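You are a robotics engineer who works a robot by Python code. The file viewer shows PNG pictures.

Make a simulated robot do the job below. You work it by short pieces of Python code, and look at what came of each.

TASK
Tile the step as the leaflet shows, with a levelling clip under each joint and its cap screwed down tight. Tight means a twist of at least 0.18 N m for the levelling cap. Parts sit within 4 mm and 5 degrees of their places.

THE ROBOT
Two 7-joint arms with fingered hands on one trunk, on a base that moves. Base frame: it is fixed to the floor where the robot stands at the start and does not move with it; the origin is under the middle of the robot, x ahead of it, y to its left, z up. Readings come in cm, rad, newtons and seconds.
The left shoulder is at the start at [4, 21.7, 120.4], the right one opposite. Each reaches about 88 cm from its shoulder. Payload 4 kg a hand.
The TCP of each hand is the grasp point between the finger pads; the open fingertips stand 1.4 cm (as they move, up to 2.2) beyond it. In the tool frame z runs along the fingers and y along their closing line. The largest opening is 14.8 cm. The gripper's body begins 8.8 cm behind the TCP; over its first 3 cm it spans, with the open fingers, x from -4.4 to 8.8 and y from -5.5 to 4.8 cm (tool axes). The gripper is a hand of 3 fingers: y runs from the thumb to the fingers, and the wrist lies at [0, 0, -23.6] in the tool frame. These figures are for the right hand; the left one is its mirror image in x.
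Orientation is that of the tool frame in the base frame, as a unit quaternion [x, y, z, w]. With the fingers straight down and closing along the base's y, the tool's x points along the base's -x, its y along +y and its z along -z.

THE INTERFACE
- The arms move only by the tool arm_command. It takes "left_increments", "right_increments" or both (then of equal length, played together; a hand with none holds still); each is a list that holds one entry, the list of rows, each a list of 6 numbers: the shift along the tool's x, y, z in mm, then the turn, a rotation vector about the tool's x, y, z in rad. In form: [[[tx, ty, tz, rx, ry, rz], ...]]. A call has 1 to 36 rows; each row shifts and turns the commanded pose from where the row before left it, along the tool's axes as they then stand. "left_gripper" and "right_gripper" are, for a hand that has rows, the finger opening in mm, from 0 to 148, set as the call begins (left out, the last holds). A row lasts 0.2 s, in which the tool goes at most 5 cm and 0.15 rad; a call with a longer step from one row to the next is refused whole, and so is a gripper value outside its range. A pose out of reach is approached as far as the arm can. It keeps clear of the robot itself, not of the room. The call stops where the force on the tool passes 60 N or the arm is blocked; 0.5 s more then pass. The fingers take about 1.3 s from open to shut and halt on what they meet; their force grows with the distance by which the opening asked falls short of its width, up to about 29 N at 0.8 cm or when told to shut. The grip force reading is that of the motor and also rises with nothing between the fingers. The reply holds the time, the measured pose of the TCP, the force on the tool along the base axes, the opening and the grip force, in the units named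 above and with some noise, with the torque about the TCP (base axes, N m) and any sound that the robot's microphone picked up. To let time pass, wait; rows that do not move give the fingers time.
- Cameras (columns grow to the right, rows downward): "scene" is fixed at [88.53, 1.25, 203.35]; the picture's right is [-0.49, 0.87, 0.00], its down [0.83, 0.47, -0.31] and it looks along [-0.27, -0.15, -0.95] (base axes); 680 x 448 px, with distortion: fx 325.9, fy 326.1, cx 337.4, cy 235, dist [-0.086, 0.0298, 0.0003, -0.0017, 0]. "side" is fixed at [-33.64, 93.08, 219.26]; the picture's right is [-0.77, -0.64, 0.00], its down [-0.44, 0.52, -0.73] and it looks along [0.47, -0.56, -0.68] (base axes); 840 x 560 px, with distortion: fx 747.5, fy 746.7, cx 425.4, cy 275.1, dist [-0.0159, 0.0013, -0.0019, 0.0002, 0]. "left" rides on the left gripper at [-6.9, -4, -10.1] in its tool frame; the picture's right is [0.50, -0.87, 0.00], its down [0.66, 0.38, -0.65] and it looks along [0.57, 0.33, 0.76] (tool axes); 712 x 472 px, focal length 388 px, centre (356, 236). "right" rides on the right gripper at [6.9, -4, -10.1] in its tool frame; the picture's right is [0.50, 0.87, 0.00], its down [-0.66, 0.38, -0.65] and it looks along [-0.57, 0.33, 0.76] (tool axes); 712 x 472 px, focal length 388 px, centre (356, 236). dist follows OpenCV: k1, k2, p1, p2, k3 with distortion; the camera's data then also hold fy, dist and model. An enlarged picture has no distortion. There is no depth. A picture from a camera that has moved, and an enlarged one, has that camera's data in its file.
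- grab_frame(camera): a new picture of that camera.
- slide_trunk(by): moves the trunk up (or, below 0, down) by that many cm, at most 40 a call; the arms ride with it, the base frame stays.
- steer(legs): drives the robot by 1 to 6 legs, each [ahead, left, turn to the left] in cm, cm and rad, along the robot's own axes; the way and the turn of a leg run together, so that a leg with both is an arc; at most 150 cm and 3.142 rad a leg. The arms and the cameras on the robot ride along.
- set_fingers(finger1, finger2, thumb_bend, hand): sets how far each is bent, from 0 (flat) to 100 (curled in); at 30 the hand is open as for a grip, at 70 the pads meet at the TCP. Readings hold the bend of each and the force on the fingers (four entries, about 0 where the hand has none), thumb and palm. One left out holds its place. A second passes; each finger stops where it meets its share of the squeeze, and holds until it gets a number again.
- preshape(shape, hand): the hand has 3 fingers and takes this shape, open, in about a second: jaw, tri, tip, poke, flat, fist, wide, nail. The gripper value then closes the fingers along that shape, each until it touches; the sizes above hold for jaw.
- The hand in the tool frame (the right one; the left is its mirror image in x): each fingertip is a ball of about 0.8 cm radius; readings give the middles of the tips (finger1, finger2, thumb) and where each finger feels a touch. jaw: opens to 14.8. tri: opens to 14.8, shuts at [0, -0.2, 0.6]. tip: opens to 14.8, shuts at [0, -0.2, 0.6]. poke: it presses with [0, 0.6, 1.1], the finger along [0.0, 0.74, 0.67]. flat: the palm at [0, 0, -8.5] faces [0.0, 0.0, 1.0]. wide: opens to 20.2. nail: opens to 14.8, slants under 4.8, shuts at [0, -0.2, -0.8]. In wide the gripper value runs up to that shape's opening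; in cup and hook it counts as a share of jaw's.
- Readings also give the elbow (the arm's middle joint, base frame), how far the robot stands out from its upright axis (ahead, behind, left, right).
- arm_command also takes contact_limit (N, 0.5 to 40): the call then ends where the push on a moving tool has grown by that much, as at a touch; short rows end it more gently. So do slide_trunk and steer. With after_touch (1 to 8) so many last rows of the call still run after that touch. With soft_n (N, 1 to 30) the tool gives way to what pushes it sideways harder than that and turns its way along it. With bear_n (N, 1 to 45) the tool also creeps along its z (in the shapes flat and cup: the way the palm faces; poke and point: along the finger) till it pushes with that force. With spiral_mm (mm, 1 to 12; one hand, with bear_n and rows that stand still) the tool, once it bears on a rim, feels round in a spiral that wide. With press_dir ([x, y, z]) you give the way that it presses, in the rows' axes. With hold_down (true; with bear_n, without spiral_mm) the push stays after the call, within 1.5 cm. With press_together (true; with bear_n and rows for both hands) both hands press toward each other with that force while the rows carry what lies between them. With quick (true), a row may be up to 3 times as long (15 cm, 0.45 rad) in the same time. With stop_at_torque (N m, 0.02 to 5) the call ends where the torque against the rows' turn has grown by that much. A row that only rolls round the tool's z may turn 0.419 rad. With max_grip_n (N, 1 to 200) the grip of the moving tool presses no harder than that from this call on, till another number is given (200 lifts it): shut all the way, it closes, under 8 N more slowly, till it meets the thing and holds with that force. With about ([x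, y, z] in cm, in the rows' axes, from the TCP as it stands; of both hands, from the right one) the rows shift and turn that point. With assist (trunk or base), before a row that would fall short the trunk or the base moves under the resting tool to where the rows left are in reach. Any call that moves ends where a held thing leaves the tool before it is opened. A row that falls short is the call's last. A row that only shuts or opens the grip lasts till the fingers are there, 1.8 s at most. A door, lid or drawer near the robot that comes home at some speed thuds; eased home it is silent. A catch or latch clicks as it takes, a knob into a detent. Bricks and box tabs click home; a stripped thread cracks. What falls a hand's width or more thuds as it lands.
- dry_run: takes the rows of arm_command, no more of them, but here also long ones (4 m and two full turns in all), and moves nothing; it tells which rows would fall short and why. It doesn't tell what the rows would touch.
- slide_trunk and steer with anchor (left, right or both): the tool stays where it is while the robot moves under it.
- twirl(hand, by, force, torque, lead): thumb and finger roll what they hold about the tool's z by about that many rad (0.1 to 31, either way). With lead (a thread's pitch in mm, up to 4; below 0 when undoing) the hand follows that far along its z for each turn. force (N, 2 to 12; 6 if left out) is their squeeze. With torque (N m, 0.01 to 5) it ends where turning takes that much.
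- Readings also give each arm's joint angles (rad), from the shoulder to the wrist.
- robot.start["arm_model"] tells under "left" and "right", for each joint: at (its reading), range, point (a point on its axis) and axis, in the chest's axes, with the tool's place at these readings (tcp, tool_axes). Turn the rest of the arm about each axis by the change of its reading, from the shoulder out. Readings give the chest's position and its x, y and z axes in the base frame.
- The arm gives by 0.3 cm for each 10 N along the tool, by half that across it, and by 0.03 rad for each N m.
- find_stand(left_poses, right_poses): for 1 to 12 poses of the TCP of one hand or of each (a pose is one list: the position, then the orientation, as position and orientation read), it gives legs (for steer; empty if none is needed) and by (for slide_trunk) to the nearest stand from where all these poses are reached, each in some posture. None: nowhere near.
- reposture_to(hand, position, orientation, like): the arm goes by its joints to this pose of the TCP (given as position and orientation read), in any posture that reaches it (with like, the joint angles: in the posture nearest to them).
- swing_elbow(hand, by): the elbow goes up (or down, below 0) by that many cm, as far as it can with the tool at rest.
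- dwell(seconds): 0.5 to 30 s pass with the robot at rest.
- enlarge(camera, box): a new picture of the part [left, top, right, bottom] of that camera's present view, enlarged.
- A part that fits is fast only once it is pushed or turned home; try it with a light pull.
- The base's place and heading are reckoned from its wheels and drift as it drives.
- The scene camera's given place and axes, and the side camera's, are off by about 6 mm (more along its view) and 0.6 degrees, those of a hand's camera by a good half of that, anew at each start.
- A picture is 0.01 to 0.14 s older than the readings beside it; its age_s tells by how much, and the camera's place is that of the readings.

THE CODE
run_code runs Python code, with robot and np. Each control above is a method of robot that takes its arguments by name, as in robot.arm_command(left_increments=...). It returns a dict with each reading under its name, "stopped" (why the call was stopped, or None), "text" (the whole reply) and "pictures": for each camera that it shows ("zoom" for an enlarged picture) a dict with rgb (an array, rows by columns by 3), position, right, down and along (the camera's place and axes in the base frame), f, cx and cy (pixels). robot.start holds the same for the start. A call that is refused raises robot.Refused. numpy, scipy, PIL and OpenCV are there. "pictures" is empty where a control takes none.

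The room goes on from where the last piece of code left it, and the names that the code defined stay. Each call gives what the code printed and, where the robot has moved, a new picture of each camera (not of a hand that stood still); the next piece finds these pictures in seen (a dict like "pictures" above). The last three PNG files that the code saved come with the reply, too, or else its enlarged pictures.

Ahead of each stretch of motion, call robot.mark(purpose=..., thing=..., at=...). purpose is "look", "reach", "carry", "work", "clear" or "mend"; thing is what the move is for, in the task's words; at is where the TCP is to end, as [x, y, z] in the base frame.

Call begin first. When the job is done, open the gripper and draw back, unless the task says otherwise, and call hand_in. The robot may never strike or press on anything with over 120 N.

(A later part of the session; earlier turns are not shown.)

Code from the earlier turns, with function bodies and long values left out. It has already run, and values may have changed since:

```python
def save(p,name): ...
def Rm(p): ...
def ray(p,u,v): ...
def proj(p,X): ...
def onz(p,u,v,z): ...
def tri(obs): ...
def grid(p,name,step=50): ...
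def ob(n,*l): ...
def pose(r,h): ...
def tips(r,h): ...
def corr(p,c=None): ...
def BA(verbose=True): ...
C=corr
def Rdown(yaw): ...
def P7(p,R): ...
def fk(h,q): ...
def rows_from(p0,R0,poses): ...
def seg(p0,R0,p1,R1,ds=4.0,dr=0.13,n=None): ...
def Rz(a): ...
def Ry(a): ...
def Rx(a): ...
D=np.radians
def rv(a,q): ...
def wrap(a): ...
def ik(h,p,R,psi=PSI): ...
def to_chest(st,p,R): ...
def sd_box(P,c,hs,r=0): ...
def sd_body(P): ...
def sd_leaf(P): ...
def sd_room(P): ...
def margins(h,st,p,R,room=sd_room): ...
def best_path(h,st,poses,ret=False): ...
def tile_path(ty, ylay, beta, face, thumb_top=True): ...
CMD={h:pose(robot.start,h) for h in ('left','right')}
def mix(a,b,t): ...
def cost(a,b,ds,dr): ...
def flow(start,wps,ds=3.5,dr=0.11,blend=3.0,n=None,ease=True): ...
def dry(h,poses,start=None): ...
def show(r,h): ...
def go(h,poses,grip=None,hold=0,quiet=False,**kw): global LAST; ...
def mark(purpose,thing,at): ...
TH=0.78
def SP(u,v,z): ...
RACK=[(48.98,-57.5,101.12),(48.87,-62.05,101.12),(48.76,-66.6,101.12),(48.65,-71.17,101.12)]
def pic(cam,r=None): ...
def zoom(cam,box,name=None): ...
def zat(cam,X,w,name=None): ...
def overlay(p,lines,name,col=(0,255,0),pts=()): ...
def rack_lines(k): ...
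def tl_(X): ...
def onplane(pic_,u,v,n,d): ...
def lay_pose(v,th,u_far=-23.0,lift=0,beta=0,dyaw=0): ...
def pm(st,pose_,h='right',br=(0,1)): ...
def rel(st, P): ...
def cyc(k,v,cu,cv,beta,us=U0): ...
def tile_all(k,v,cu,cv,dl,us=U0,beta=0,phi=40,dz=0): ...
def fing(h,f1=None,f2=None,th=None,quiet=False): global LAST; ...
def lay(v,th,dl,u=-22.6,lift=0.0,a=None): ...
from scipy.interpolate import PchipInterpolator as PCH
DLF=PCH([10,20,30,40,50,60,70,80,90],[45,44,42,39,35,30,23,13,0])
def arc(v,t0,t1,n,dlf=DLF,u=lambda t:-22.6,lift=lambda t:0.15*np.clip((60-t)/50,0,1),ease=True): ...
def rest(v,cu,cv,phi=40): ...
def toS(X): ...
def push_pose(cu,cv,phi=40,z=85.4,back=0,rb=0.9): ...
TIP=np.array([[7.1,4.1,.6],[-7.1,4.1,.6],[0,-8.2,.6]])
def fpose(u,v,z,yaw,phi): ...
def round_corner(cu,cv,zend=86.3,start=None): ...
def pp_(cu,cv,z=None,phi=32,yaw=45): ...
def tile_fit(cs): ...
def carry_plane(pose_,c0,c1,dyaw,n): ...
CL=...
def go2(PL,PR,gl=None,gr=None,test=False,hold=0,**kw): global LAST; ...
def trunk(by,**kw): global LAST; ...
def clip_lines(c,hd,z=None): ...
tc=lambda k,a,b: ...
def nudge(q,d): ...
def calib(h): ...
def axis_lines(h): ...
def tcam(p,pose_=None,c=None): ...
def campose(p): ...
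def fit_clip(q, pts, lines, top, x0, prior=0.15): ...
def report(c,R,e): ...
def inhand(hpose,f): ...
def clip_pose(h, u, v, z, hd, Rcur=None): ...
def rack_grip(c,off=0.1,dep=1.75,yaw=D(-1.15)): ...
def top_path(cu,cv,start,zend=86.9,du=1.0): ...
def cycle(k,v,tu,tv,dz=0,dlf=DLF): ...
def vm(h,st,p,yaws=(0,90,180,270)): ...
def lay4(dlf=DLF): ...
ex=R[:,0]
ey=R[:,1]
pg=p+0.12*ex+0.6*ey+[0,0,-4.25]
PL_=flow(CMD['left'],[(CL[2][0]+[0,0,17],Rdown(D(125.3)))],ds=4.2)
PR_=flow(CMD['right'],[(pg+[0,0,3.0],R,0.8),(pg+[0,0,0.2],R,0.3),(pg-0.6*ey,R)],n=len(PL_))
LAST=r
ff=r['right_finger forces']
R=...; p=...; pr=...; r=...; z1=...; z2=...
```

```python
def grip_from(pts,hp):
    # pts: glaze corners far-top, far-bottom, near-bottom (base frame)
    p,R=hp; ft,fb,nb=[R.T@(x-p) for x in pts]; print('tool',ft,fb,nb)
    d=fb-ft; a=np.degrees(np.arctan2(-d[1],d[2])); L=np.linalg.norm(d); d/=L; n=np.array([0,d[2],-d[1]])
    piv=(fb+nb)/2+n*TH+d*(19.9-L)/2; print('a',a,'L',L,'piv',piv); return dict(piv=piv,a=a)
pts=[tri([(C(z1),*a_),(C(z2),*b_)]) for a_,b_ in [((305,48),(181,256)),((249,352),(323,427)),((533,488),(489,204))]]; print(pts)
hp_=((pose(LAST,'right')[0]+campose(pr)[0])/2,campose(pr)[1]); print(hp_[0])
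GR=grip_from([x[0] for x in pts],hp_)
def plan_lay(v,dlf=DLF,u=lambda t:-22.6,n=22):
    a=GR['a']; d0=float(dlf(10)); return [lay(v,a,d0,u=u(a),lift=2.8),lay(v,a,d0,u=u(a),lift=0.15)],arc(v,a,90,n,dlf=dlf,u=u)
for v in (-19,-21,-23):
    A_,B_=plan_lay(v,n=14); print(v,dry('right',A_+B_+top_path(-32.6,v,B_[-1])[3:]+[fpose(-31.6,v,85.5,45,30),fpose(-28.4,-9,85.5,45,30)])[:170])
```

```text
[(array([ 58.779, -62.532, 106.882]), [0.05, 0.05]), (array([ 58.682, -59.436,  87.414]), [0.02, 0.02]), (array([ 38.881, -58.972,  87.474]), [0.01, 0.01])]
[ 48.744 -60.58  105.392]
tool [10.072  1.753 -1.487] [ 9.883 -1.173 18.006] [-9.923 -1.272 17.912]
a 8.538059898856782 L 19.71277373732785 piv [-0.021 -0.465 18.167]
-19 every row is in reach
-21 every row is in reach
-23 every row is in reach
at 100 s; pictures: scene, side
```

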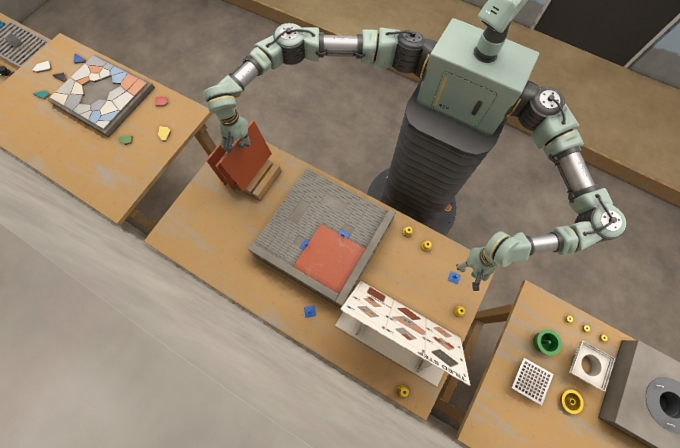

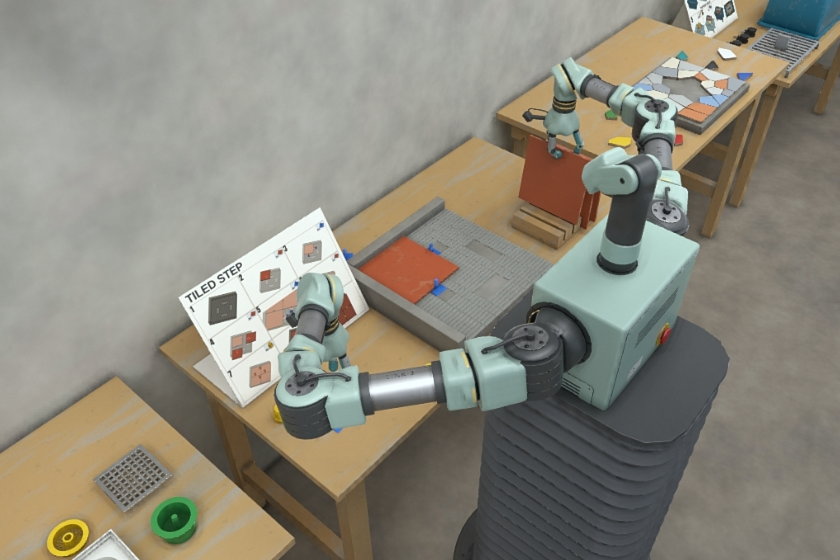

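```python
V=-21; A_,B_=plan_lay(V)
CMD['right']=(hp_[0],CMD['right'][1])
P=flow(CMD['right'],[(*A_[0],3.5),A_[1]],ds=2.8,dr=0.08)
r=go('right',P)
p,R=pose(r,'right'); print('pivot',toS(p+R@GR['piv'])); pr=pic('right'); p,R=campose(pr); print('pivot',toS(p+R@GR['piv']))
print(dry('right',B_))
```

```text
right t 103.0 stop: None 
 pos [ 51.92 -27.74 103.03] err [0.051 0.058 0.333] rot err deg [ 0.316 -0.135  0.043] 
 F [-0.6, 0.1, -7.2] M [0.03, -0.03, -0.02] gap 1.87 grip 19.4 ff [9.7, 9.7, 0.1, 0.1, 18.6, 0.1] 
 tips [[2.72, 2.59, 0.66], [-2.68, 2.69, 0.69], [-0.04, 0.96, -0.37]] q [1.557, 0.831, -1.562, 1.677, -2.192, 1.901, -0.527] elbow [30.81, -46.65, 126.8] chest [0.36, -0.14, 127.26]
  right_touch : [[2.76, 2.08, 0.58], [-2.67, 2.1, 0.67], [0.1, 1.38, -0.09]]
  right joints allow a turn about the tool's z of : [3.84, -2.618]
pivot [-22.51  -20.839  84.866]
pivot [-22.51  -20.723  84.699]
every row is in reach
at 103 s; pictures: scene, right, side
```

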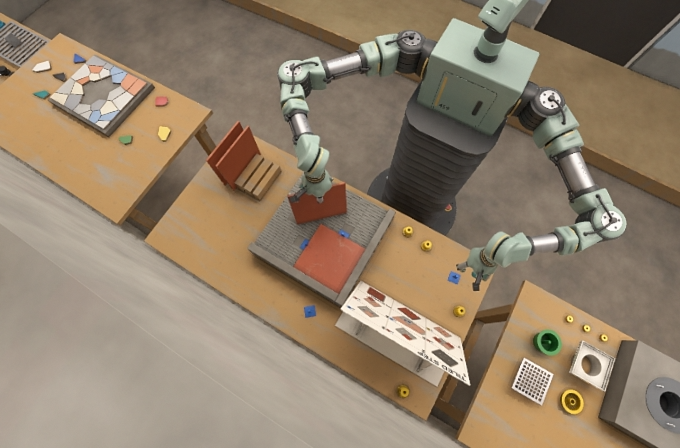

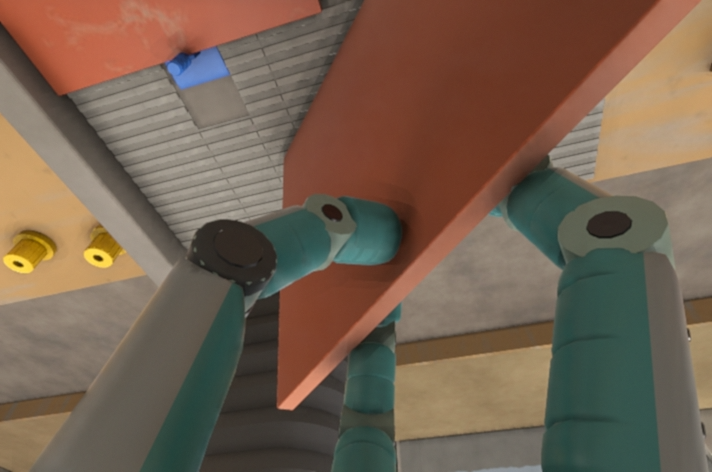

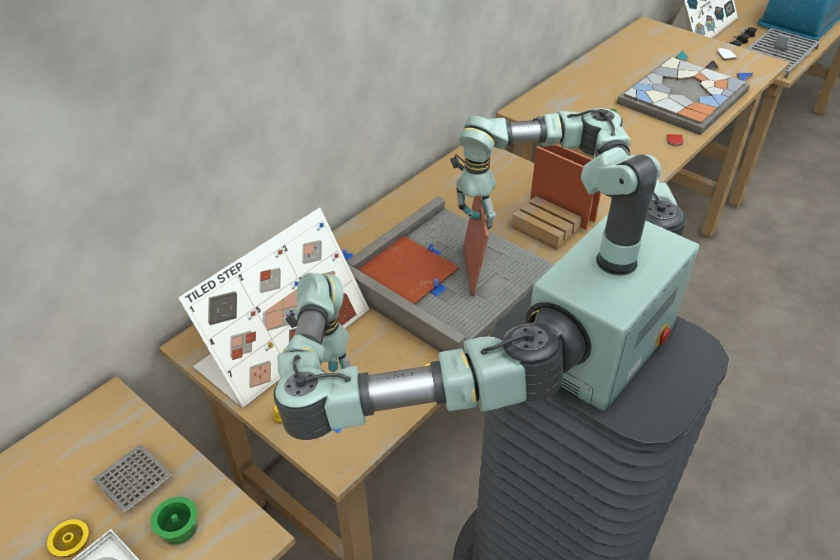

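```python
CMD['right']=(CMD['right'][0]+[0.05,0.1,0.25],CMD['right'][1])
P=[lay(V,GR['a'],float(DLF(GR['a'])),lift=0.08)]+arc(V,GR['a'],90,23,lift=lambda t:0.08*np.clip((60-t)/50,0,1))
print(dry('right',P))
r=go('right',P)
p,R=pose(r,'right'); print('pivot',toS(p+R@GR['piv']))
z1=zat('side',[42,-30,85],170,'b.png'); z2=zat('scene',[44,-28,85],113,'c.png')
```

```text
every row is in reach
right t 109.3 stop: None 
 pos [ 34.27 -26.96  86.77] err [0.109 0.098 0.153] rot err deg [ 0.233  0.063 -0.161] 
 F [1.3, -0.7, 2.3] M [-0.02, 0.06, 0.07] gap 1.88 grip 23.2 ff [11.0, 10.4, 0.0, 0.0, 24.0, 0.0] 
 tips [[2.74, 2.71, 0.67], [-2.68, 2.81, 0.67], [0.02, 0.98, -0.51]] q [-0.672, 0.075, 0.106, 2.122, -2.344, 0.051, -0.698] elbow [-15.99, -24.89, 96.23] chest [0.15, 0.01, 126.7]
  right_touch : [[2.68, 2.21, 0.61], [-2.72, 2.17, 0.62], [-0.01, 1.54, -0.08]]
  right joints allow a turn about the tool's z of : [1.92, -2.793]
pivot [-22.496 -20.942  84.511]
at 109 s; pictures: scene, right, side, b.png, c.png
```

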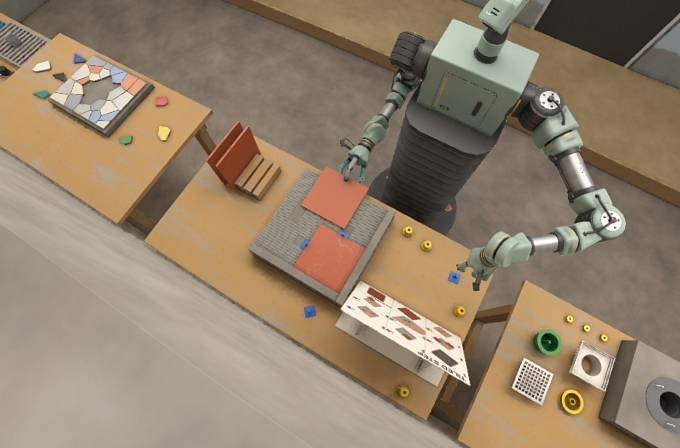

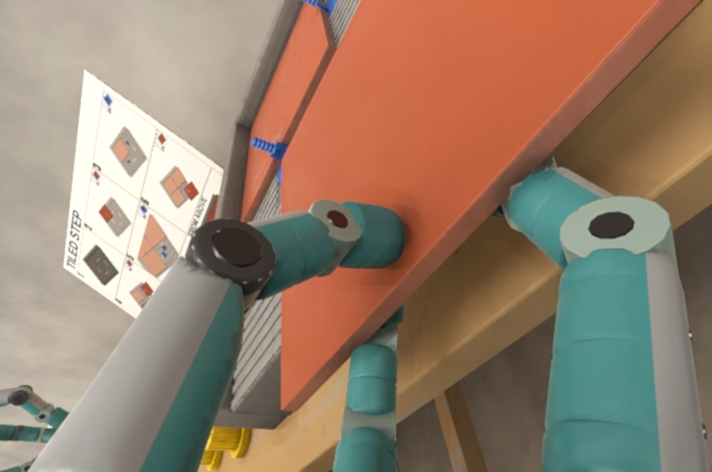

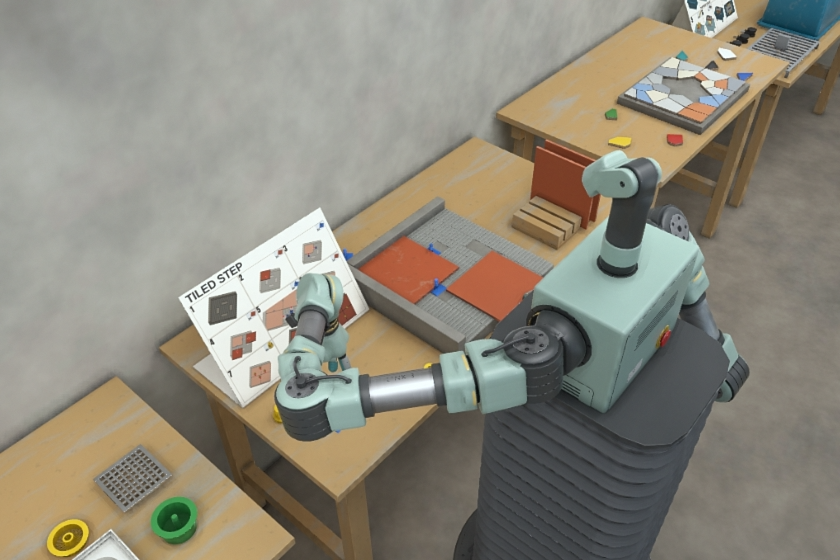

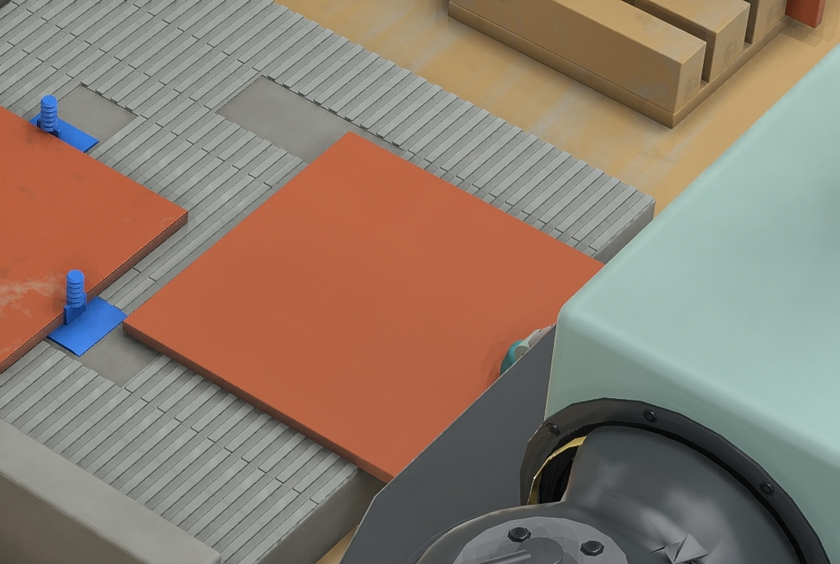

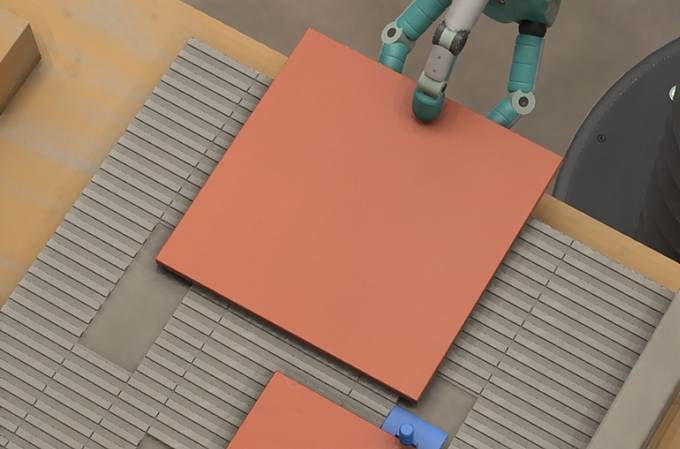

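```python
def tile_pose(z,px):
    cs=np.array([toS(onz(C(z),u,v,85.17))[:2] for u,v in px]); c=cs.mean(0)   # nr, nl, fl, fr
    e=(cs[3]-cs[0])+(cs[2]-cs[1]); e2=(cs[1]-cs[0])+(cs[2]-cs[3]); a=(np.degrees(np.arctan2(e[1],e[0]))+np.degrees(np.arctan2(e2[1],e2[0]))-90)/2
    print(cs,'centre',c,'angle',round(a,2)); return c,a
(cu,cv),ang=tile_pose(z2,[(310,27),(563,157),(416,400),(157,260)])
P=top_path(cu,cv,CMD['right'],zend=86.8)
for pp,RR in P[3:]:
    t=pp+TIP@RR.T; print(toS(t[0])-[cu,cv,0],toS(t[1])-[cu,cv,0])
res=dry('right',P+[fpose(cu+1,cv,85.5,45,30),fpose(-30.5,-11.5,85.5,45,30),fpose(-28.4,-9,85.5,45,30)]); print(len(P),res)
```

```text
[[-42.529 -31.033]
 [-42.716 -11.247]
 [-22.792 -11.026]
 [-22.542 -30.72 ]] centre [-32.645 -21.007] angle 0.7
[-9.376 -7.418 82.606] [-9.606  6.78  82.604]
[-11.822  -8.003  82.915] [-12.519   6.179  82.914]
[-12.095  -9.244  84.874] [-14.295   4.784  84.867]
[-11.126 -10.069  86.686] [-14.906   3.619  86.652]
[-8.578 -9.764 87.354] [-13.768   3.454  87.25 ]
[-5.696 -9.166 87.73 ] [-12.204   3.455  87.616]
[-2.687 -8.378 87.911] [-10.399   3.545  87.829]
[ 0.219 -7.403 87.767] [-8.428  3.86  87.716]
[ 2.944 -6.313 87.354] [-6.396  4.383 87.313]
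[ 4.951 -5.472 86.994] [-4.851  4.802 86.974]
[ 6.02 -5.02 86.8 ] [-4.02  5.02 86.8 ]
14 every row is in reach
at 109 s; pictures: scene, side
```

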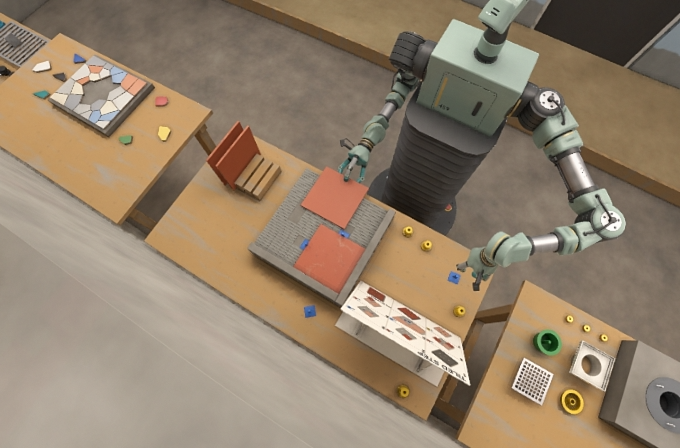

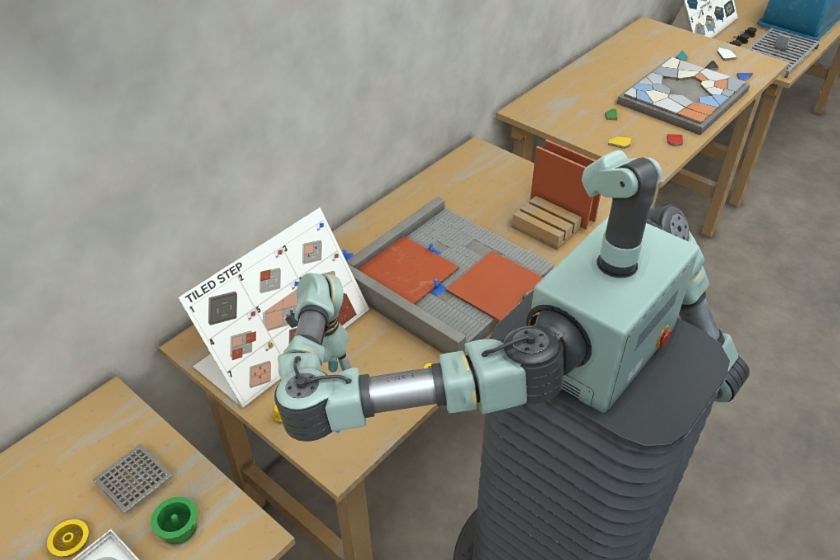

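```python
mark('clear','tile',P[4][0]); r=go('right',P[1:5],grip=148,quiet=True)
P2=P[5:]+[fpose(cu+1,cv,z,45,30) for z in (86.3,85.9,85.55)]
mark('reach','tile',P2[-1][0]); r=go('right',P2,hold=2)
z2=zat('scene',[44,-26,85],113,'c.png')
```

```text
right t 116.5 stop: None 
 pos [ 44.36 -26.35  89.8 ] err [ 0.103 -0.151  0.399] rot err deg [ 0.002 -0.355  0.073] 
 F [-2.8, -1.5, 14.9] M [-0.08, 0.31, 0.08] gap 14.8 grip 0.1 ff [6.4, 7.9, 0.0, 0.1, 0.0, 0.1] 
 tips [[7.04, 3.81, 0.69], [-7.26, 3.81, 0.59], [-0.01, -8.27, 0.54]] q [-0.058, 1.082, -0.426, 1.998, -1.897, 0.428, -0.613] elbow [5.93, -53.28, 108.28] chest [0.2, 0.01, 126.81]
  left_mean force : [0.23, -0.07, 0.15]
  right_mean force : [-2.98, -1.97, 12.15]
  right_touch : [[7.56, 4.54, 1.35], [-7.72, 4.48, 1.21], None]
  right joints allow a turn about the tool's z of : [4.712, -3.665]
at 117 s; pictures: scene, right, side, c.png
```

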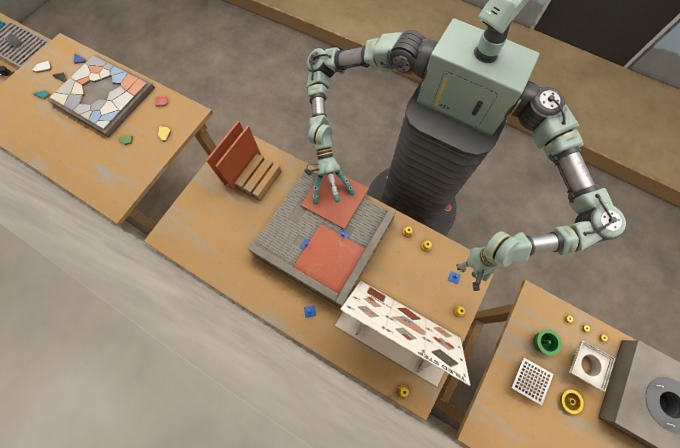

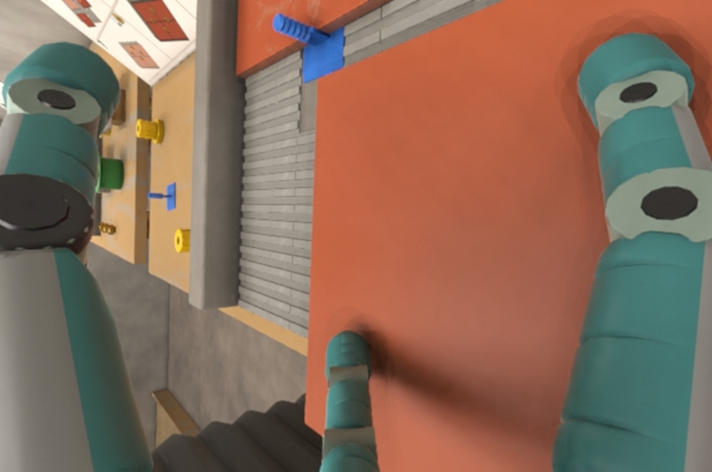

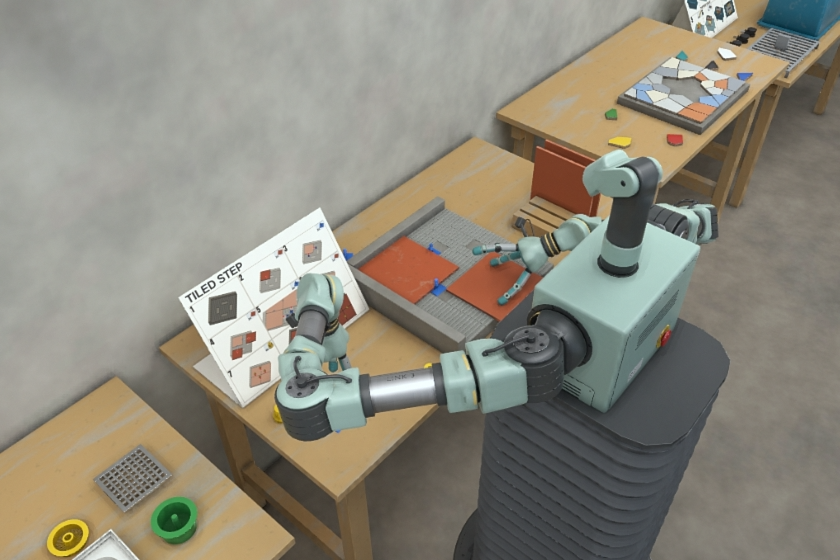

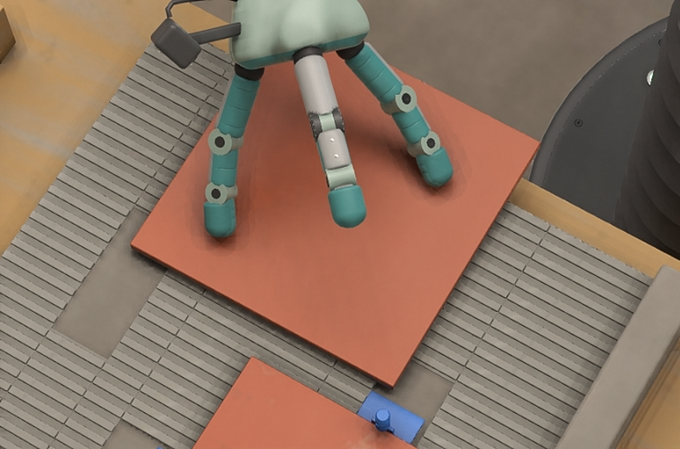

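```python
mark('work','tile',fpose(-29.2,-9.8,85.55,45,30)[0])
P=flow(CMD['right'],[fpose(cu+1.6,cv+10.2,85.55,45,30)],ds=1.3)
r=go('right',P,hold=2)
z2=zat('scene',[47,-19,85],113,'c.png')
```

```text
right t 119.5 stop: None 
 pos [ 45.19 -16.32  89.82] err [ 0.093 -0.304  0.419] rot err deg [-1.088 -1.496 -0.177] 
 F [-1.0, -3.3, 9.2] M [-0.75, -0.35, -0.22] gap 14.76 grip 0.1 ff [9.7, 0.0, 0.0, 0.0, 0.0, 0.0] 
 tips [[7.14, 4.07, 0.63], [-7.1, 4.19, 0.6], [-0.01, -8.27, 0.54]] q [0.03, 0.782, -0.454, 2.131, -2.574, 0.763, -0.3] elbow [7.25, -46.49, 99.68] chest [0.14, -0.03, 126.73]
  left_mean force : [-0.13, 0.04, -0.27]
  right_mean force : [-1.15, -3.41, 10.62]
  right_touch : [[7.52, 4.84, 1.2], None, None]
  right joints allow a turn about the tool's z of : [3.316, -3.316]
at 120 s; pictures: scene, right, side, c.png
```

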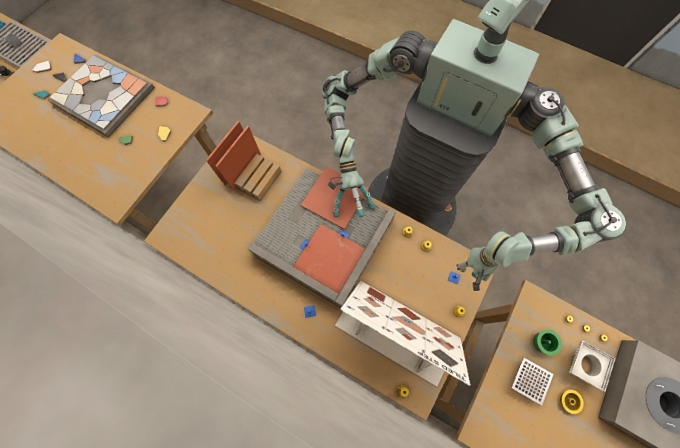

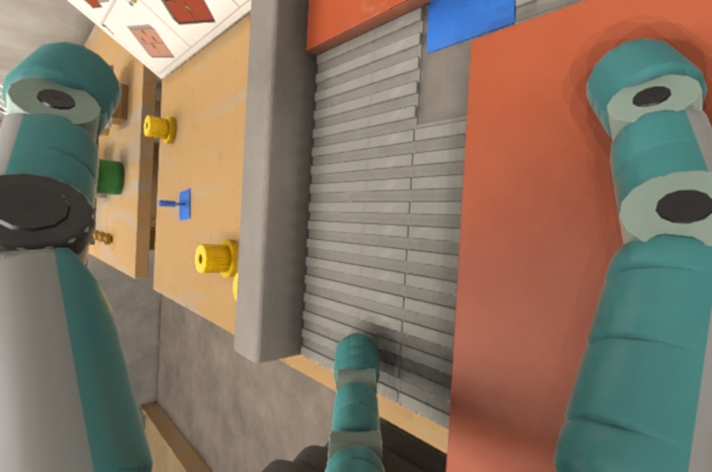

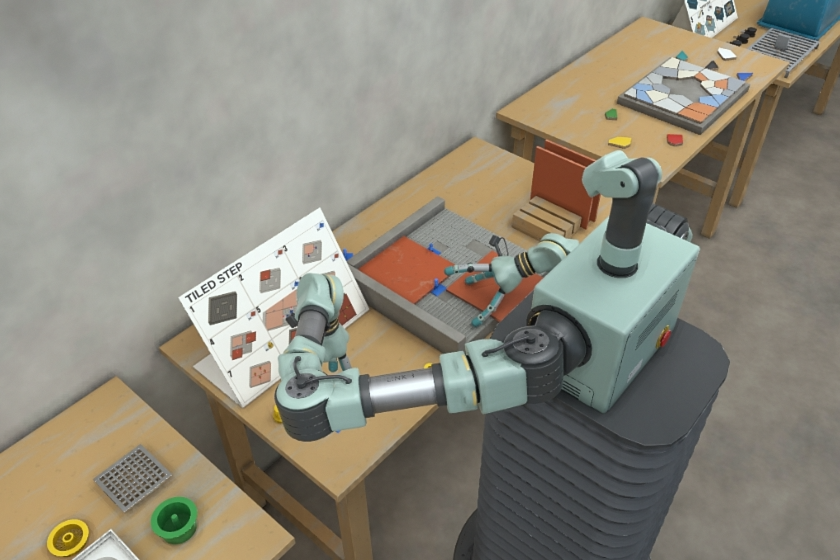

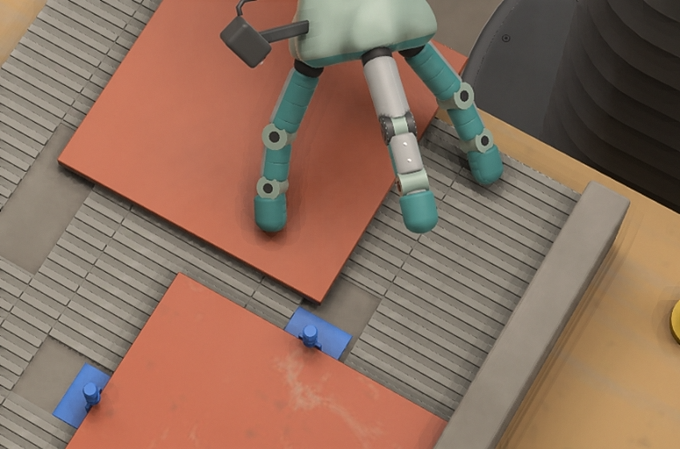

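```python
print([toS(onz(C(z2),u,v,85.17)) for u,v in [(58,162),(319,302)]])
PHI=76
def st_(cu,cv,z,back=0.0,yaw=45): return fpose(cu-5.2-back,cv-5.2-back,z,yaw,PHI)
p,R=CMD['right']
W=[(p+[0,-0.5,2.6],R,1.5),(*st_(cu,cv,88.0,0.45),1.5),st_(cu,cv,85.9,0.45)]
P=flow(CMD['right'],W,ds=2.8,dr=0.11)
res=dry('right',P+[st_(cu,cv,85.3),st_(-31.8,-11,85.3),st_(-29.8,-9.3,85.3)]); print(len(P),res)
for pp,RR in P:
    t=pp+TIP@RR.T; print(toS(t[0])-[cu,cv,0],toS(t[1])-[cu,cv,0],toS(t[2])-[cu,cv,0])
if 'every' in res:
    mark('mend','tile',P[-1][0]); r=go('right',P,quiet=True)
    r=go('right',flow(CMD['right'],[st_(cu,cv,84.9,0.45)],ds=0.15,ease=False),contact_limit=2.0)
    print([toS(t) for t in tips(r,'right')]); p,R=pose(r,'right'); print([None if t is None else toS(p+R@np.array(t)) for t in r.get('right_touch',[])])
    z2=zat('scene',[44,-26,85],113,'c.png')
```

```text
[array([-22.442, -30.72 ,  85.17 ]), array([-22.757, -11.04 ,  85.17 ])]
10 every row is in reach
[ 6.622  4.882 87.039] [-3.419 14.923 87.039] [ 5.954 14.255 97.688]
[ 5.767  2.915 88.032] [-4.274 12.956 88.032] [ 5.75  12.938 98.093]
[ 4.731  0.786 87.928] [-5.31  10.827 87.928] [ 5.454 11.55  97.164]
[ 3.714 -1.323 87.865] [-6.327  8.718 87.865] [ 5.11  10.114 96.168]
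[ 2.718 -3.411 87.84 ] [-7.323  6.63  87.84 ] [ 4.712  8.624 95.112]
[ 1.747 -5.474 87.848] [-8.294  4.567 87.848] [ 4.256  7.076 94.005]
[ 0.803 -7.511 87.887] [-9.238  2.53  87.887] [ 3.739  5.466 92.856]
[-0.112 -9.518 87.952] [-10.153   0.523  87.952] [ 3.158  3.793 91.674]
[ -0.628 -10.667  87.003] [-10.669  -0.626  87.003] [ 2.79   2.792 89.981]
[ -0.63 -10.67  85.9 ] [-10.67  -0.63  85.9 ] [ 2.789  2.789 88.876]
right t 124.6 stop: stopped in row 7 (right hand): the force on the tool changed by as much as was asked; the commanded pose now lies on the row's line, as far along as the tool got 
 pos [ 39.23 -30.01  86.78] err [0.089 0.091 0.306] rot err deg [ 0.212 -0.09  -0.051] 
 F [-1.1, -1.8, 0.2] M [-0.01, -0.01, 0.0] gap 14.76 grip 0.0 ff [2.2, 0.8, 0.0, 0.0, 0.1, 0.0] 
 tips [[7.15, 4.2, 0.56], [-7.18, 4.1, 0.5], [-0.01, -8.27, 0.54]] q [0.45, 1.075, -0.761, 2.124, -2.58, 1.614, -0.405] elbow [14.57, -53.12, 110.33] chest [0.15, -0.05, 126.63]
  right_touch : [[6.97, 4.02, 0.75], [-6.7, 3.56, 0.61], None]
  right joints allow a turn about the tool's z of : [3.665, -2.967]
  stopped in row 7 (right hand) : the force on the tool changed by as much as was asked; the commanded pose now lies on the row's line, as far along as the tool got
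[array([-33.233, -31.691,  85.195]), array([-43.298, -21.491,  85.3  ]), array([-29.736, -18.09 ,  88.287])]
[array([-33.203, -31.407,  85.055]), array([-42.569, -21.442,  85.325]), None]
at 125 s; pictures: scene, right, side, c.png
```

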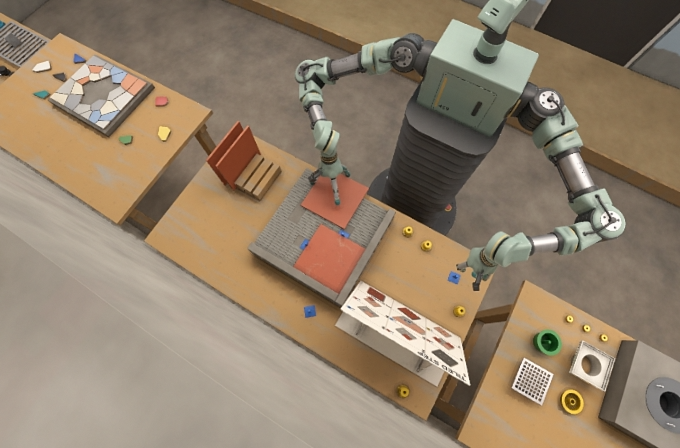

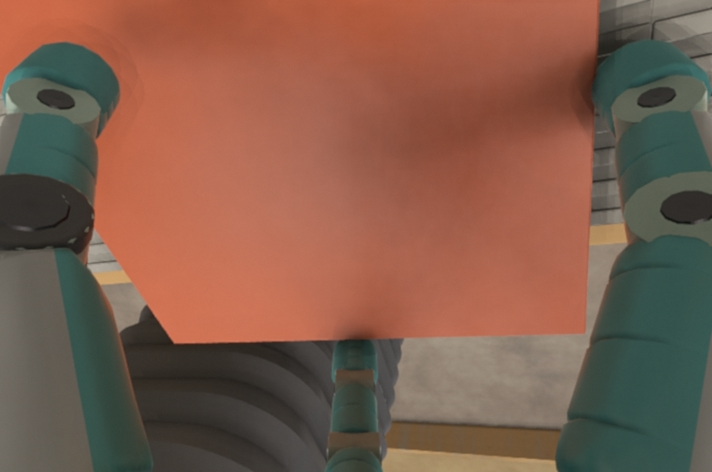

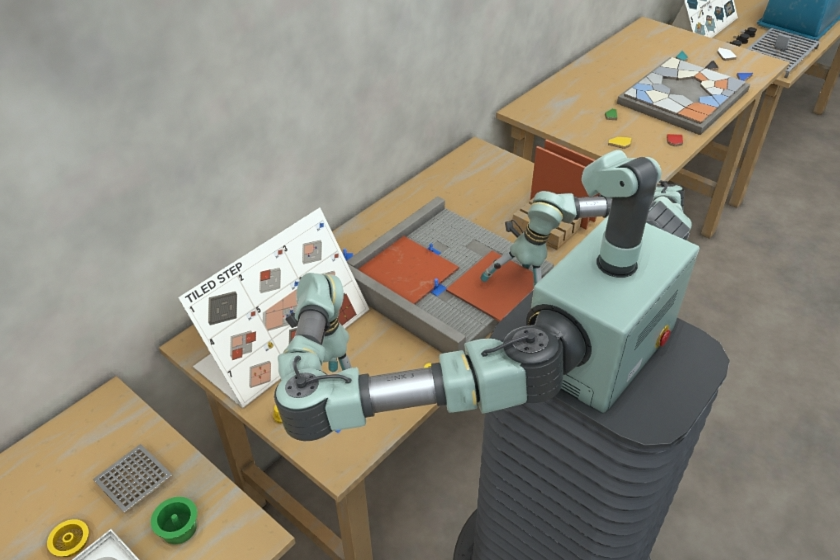

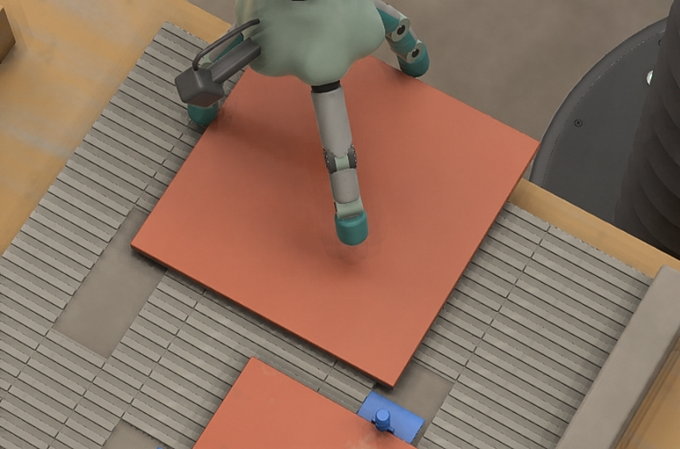

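```python
def st_(cu,cv,z=85.3,back=0.0,yaw=45): return fpose(cu-5.63-back,cv-5.63-back,z,yaw,PHI)
mark('work','tile',st_(-30.2,-9.85)[0])
P=flow(CMD['right'],[st_(-30.95,-11.0)],ds=1.1)
r=go('right',P,hold=2)
print([toS(t) for t in tips(r,'right')]); p,R=pose(r,'right'); print([None if t is None else toS(p+R@np.array(t)) for t in r.get('right_touch',[])])
z2=zat('scene',[47,-17,85],113,'c.png')
```

```text
right t 127.9 stop: None 
 pos [ 41.09 -20.1   86.86] err [-0.002  0.018 -0.014] rot err deg [ 0.233 -0.005  0.216] 
 F [-0.6, -0.7, -0.8] M [0.01, -0.01, -0.03] gap 14.75 grip 0.0 ff [1.6, 0.5, 0.0, 0.0, 0.0, 0.1] 
 tips [[6.89, 3.98, 0.79], [-7.09, 4.13, 0.63], [-0.01, -8.27, 0.54]] q [0.656, 0.841, -0.983, 2.136, -2.768, 1.798, -0.257] elbow [21.34, -47.14, 107.03] chest [0.29, -0.08, 126.8]
  left_mean force : [0.17, -0.16, 0.18]
  right_mean force : [-0.29, -2.49, -0.52]
  right_touch : [[6.47, 3.52, 0.79], [-6.61, 3.69, 0.8], None]
  right joints allow a turn about the tool's z of : [3.316, -3.84]
[array([-31.567, -21.354,  85.1  ]), array([-41.62 , -11.637,  85.259]), array([-28.134,  -8.113,  88.36 ])]
[array([-31.551, -20.741,  85.214]), array([-40.949, -11.643,  85.2  ]), None]
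at 128 s; pictures: scene, right, side, c.png
```

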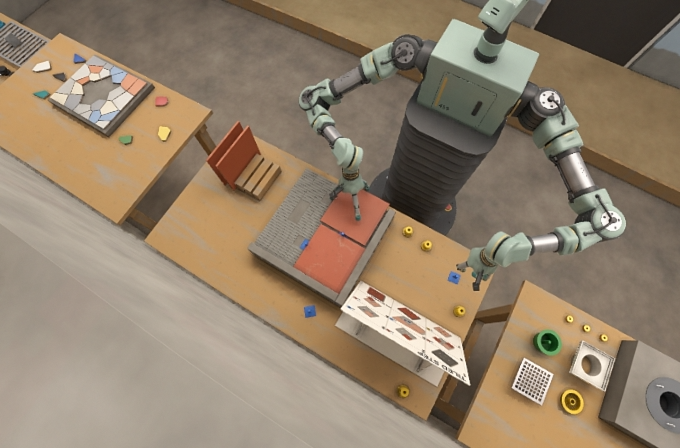

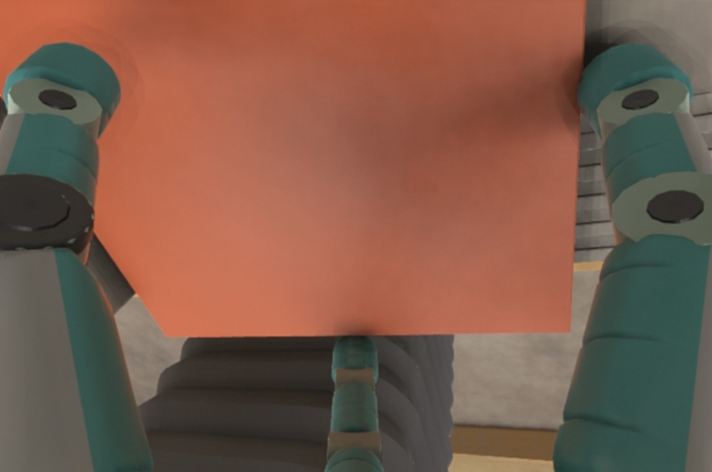

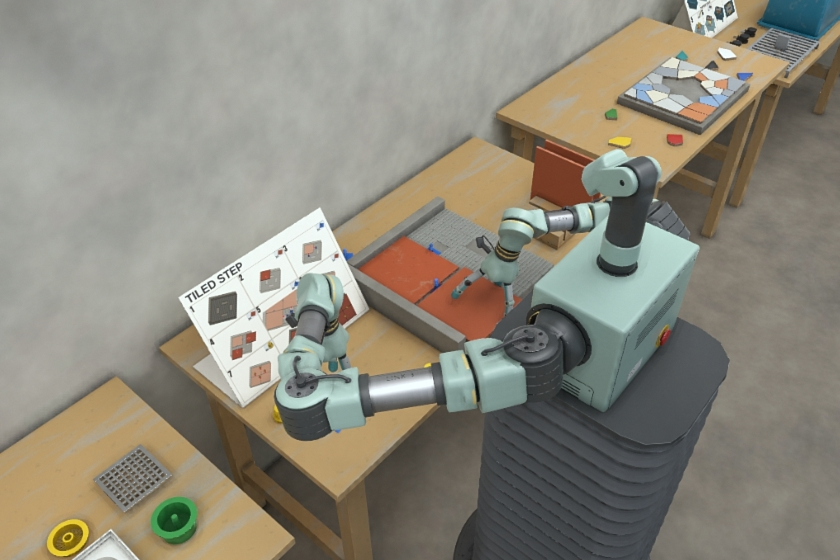

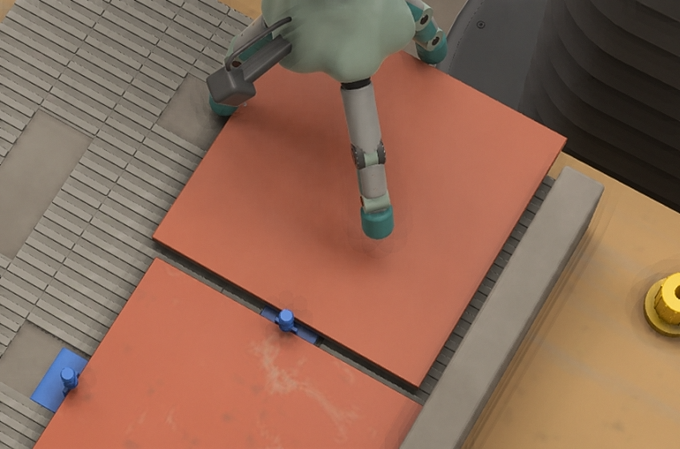

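```python
print([toS(onz(C(z2),u,v,85.17)) for u,v in [(153,237),(417,387),(567,139)]])
P=flow(CMD['right'],[st_(-29.65,-9.35)],ds=0.25,ease=False)
r=go('right',P,contact_limit=7,hold=2)
z2=zat('scene',[47,-17,85],113,'c.png')
```

```text
[array([-21.012, -20.734,  85.17 ]), array([-20.88 ,  -0.995,  85.17 ]), array([-40.785,  -0.795,  85.17 ])]
right t 131.2 stop: stopped in row 11 (right hand): the force on the tool changed by as much as was asked; the commanded pose now lies on the row's line, as far along as the tool got 
 pos [ 41.99 -18.79  86.81] err [-0.44  -0.291 -0.064] rot err deg [-0.348  0.66  -0.098] 
 F [-5.4, -6.3, -0.1] M [-0.11, 0.1, -0.09] gap 14.79 grip 0.0 ff [5.0, 3.2, 0.0, 0.1, 0.0, 0.1] 
 tips [[7.17, 4.1, 0.62], [-7.18, 4.13, 0.63], [-0.01, -8.27, 0.54]] q [0.738, 0.806, -1.065, 2.101, -2.754, 1.799, -0.213] elbow [23.34, -46.14, 107.57] chest [0.19, -0.16, 126.66]
  left_mean force : [-0.18, 0.0, -0.3]
  right_mean force : [-5.29, -5.85, 0.33]
  right_touch : [[6.85, 3.8, 0.67], [-6.86, 3.68, 0.63], None]
  right joints allow a turn about the tool's z of : [3.316, -3.84]
  stopped in row 11 (right hand) : the force on the tool changed by as much as was asked; the commanded pose now lies on the row's line, as far along as the tool got
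at 131 s; pictures: scene, right, side, c.png
```

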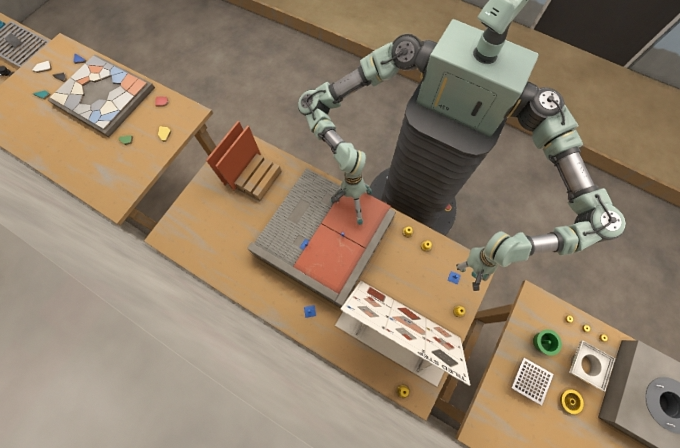

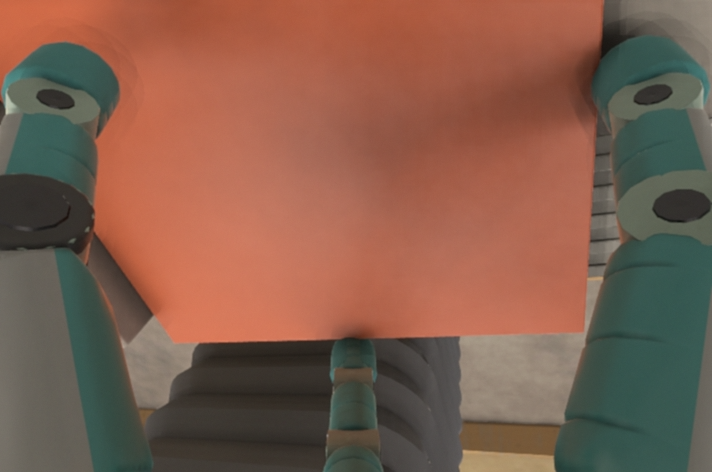

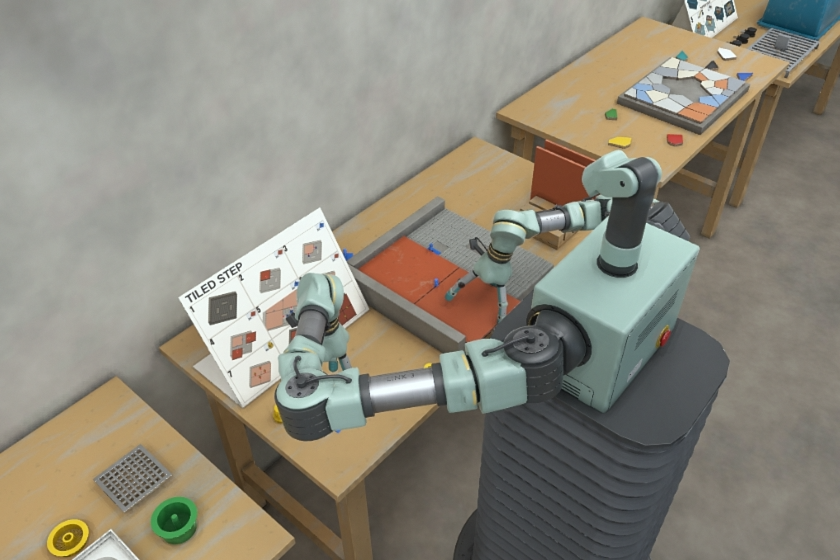

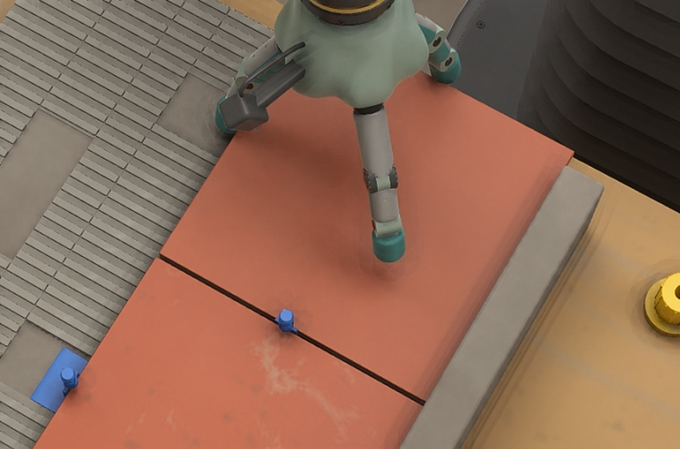

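```python
def corner_path(cu,cv,start,zend=85.4,back=0.35):
    W=[(*fpose(cu-12.7,cv-0.8,82.9,2,10),1.2),(*fpose(cu-13.3,cv-5.2,85.4,18,15),2),(*fpose(cu-9.3,cv-6.9,86.9,38,40),2),(*st_(cu,cv,86.6,back+0.3),0.6),st_(cu,cv,zend,back)]
    return [start]*2+flow(start,W,ds=2.6,dr=0.125)
PROF={'a':[45,44,42,39,35,30,23,13,0],'b':[30,30,30,29,27,24,19,11,0],'c':[55,54,52,48,43,36,27,15,0],'d':[20,20,20,20,19,17,14,9,0],'e':[38,38,38,37,35,32,26,15,0]}
def cyc3(k,v,dlf,tgt,dy=0,dz=0,u=lambda t:-22.6):
    g=rack_grip(RACK[k]); p,R=CMD['right']
    P=[(p+[0,0,4],R),(g[0]+[0,0,4.5],g[1]),g,(g[0]+[0,1.5,6],g[1]),lay(v,10,float(dlf(10)),u=u(10),lift=2.6),lay(v,10,float(dlf(10)),u=u(10))]+arc(v,10,90,12,dlf=dlf,ease=False,u=u)
    Q=corner_path(-32.6,v,P[-1]); P+=Q[3::2]+[Q[-1],st_(*tgt)]
    return [(p-[0,dy,dz],R) for p,R in P]
for nm,dl in PROF.items():
    f_=PCH(np.arange(10,91,10),dl)
    for v in (-32,-33.3): print(nm,v,dry('right',cyc3(2,v,f_,(-9.5,-29.6)))[:150])
for dy in (-6,-10):
    print('base',dy,dry('right',cyc3(2,-33,DLF,(-9.5,-29.6),dy=dy))[:150])
```

```text
a -32 every row is in reach
a -33.3 every row is in reach
b -32 every row is in reach
b -33.3 right hand would fall short: row 28 (row 28: joint 1, 5 at its end (1 is at the shoulder); short by 15.6 cm and 0.0 rad; another posture of the arm re
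c -32 every row is in reach
c -33.3 every row is in reach
d -32 every row is in reach
d -33.3 right hand would fall short: row 28 (row 28: joint 1 at its end (1 is at the shoulder); short by 16.3 cm and 0.0 rad; another posture of the arm reach
e -32 every row is in reach
e -33.3 every row is in reach
base -6 every row is in reach
base -10 right hand would fall short: row 14, 15, 16, 17, 18, 19, 20, 21, 22, 23 (row 14: joint 5 at its end (1 is at the shoulder); short by 1.8 cm and 0.105
at 131 s; pictures: scene, side
```

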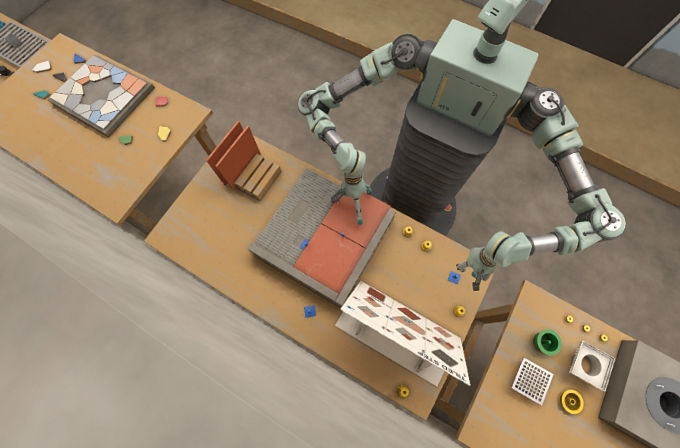

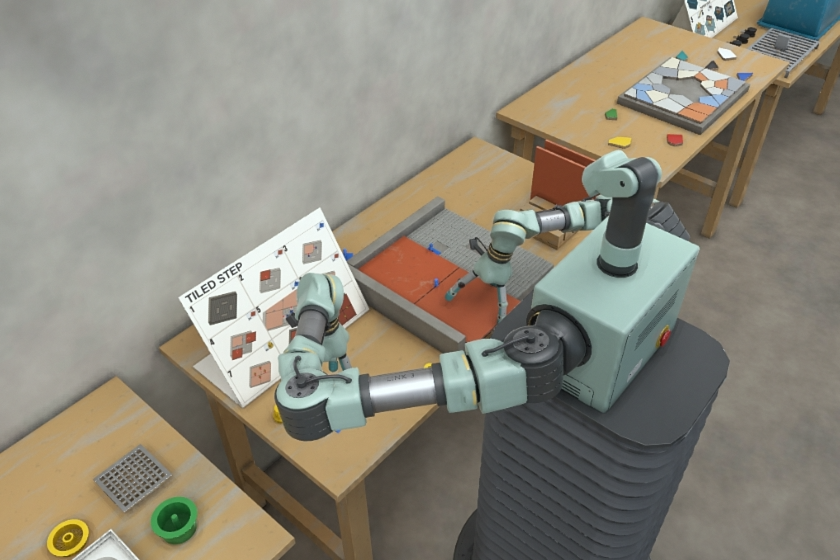

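```python
p,R=CMD['right']
mark('clear','tile',p+[-0.5,-0.5,3])
r=go('right',[(p+[-0.35,-0.35,0.5],R),(p+[-0.6,-0.8,3.0],R)],quiet=True)
g=rack_grip(RACK[2]); pre=(g[0]+[0,0,4.3],g[1]); mark('reach','tile',g[0])
P=flow(CMD['right'],[(np.array([46,-47,104.8]),mix(CMD['right'],pre,0.65)[1],9),pre],ds=4.0)
print(len(P),dry('right',P))
r=go('right',P,grip=44)
pr=pic('right'); zs=zat('side',SP(-20,-15,85),150,'b.png')
```

```text
15 every row is in reach
right t 135.9 stop: None 
 pos [ 48.97 -66.46 103.58] err [ 0.208  0.04  -0.09 ] rot err deg [ 0.34  -0.347  0.233] 
 F [0.6, 0.0, -0.7] M [0.0, 0.02, 0.02] gap 4.41 grip 0.1 ff [0.0, 0.0, 0.0, 0.0, 0.1, 0.0] 
 tips [[2.46, 1.41, 0.52], [-2.55, 1.47, 0.57], [0.0, -3.04, 0.58]] q [1.504, 1.044, -1.353, 0.602, -2.374, 1.995, -2.663] elbow [24.69, -51.79, 126.03] chest [0.3, 0.06, 126.65]
  right joints allow a turn about the tool's z of : [5.76, -0.349]
at 136 s; pictures: scene, right, side, b.png
```

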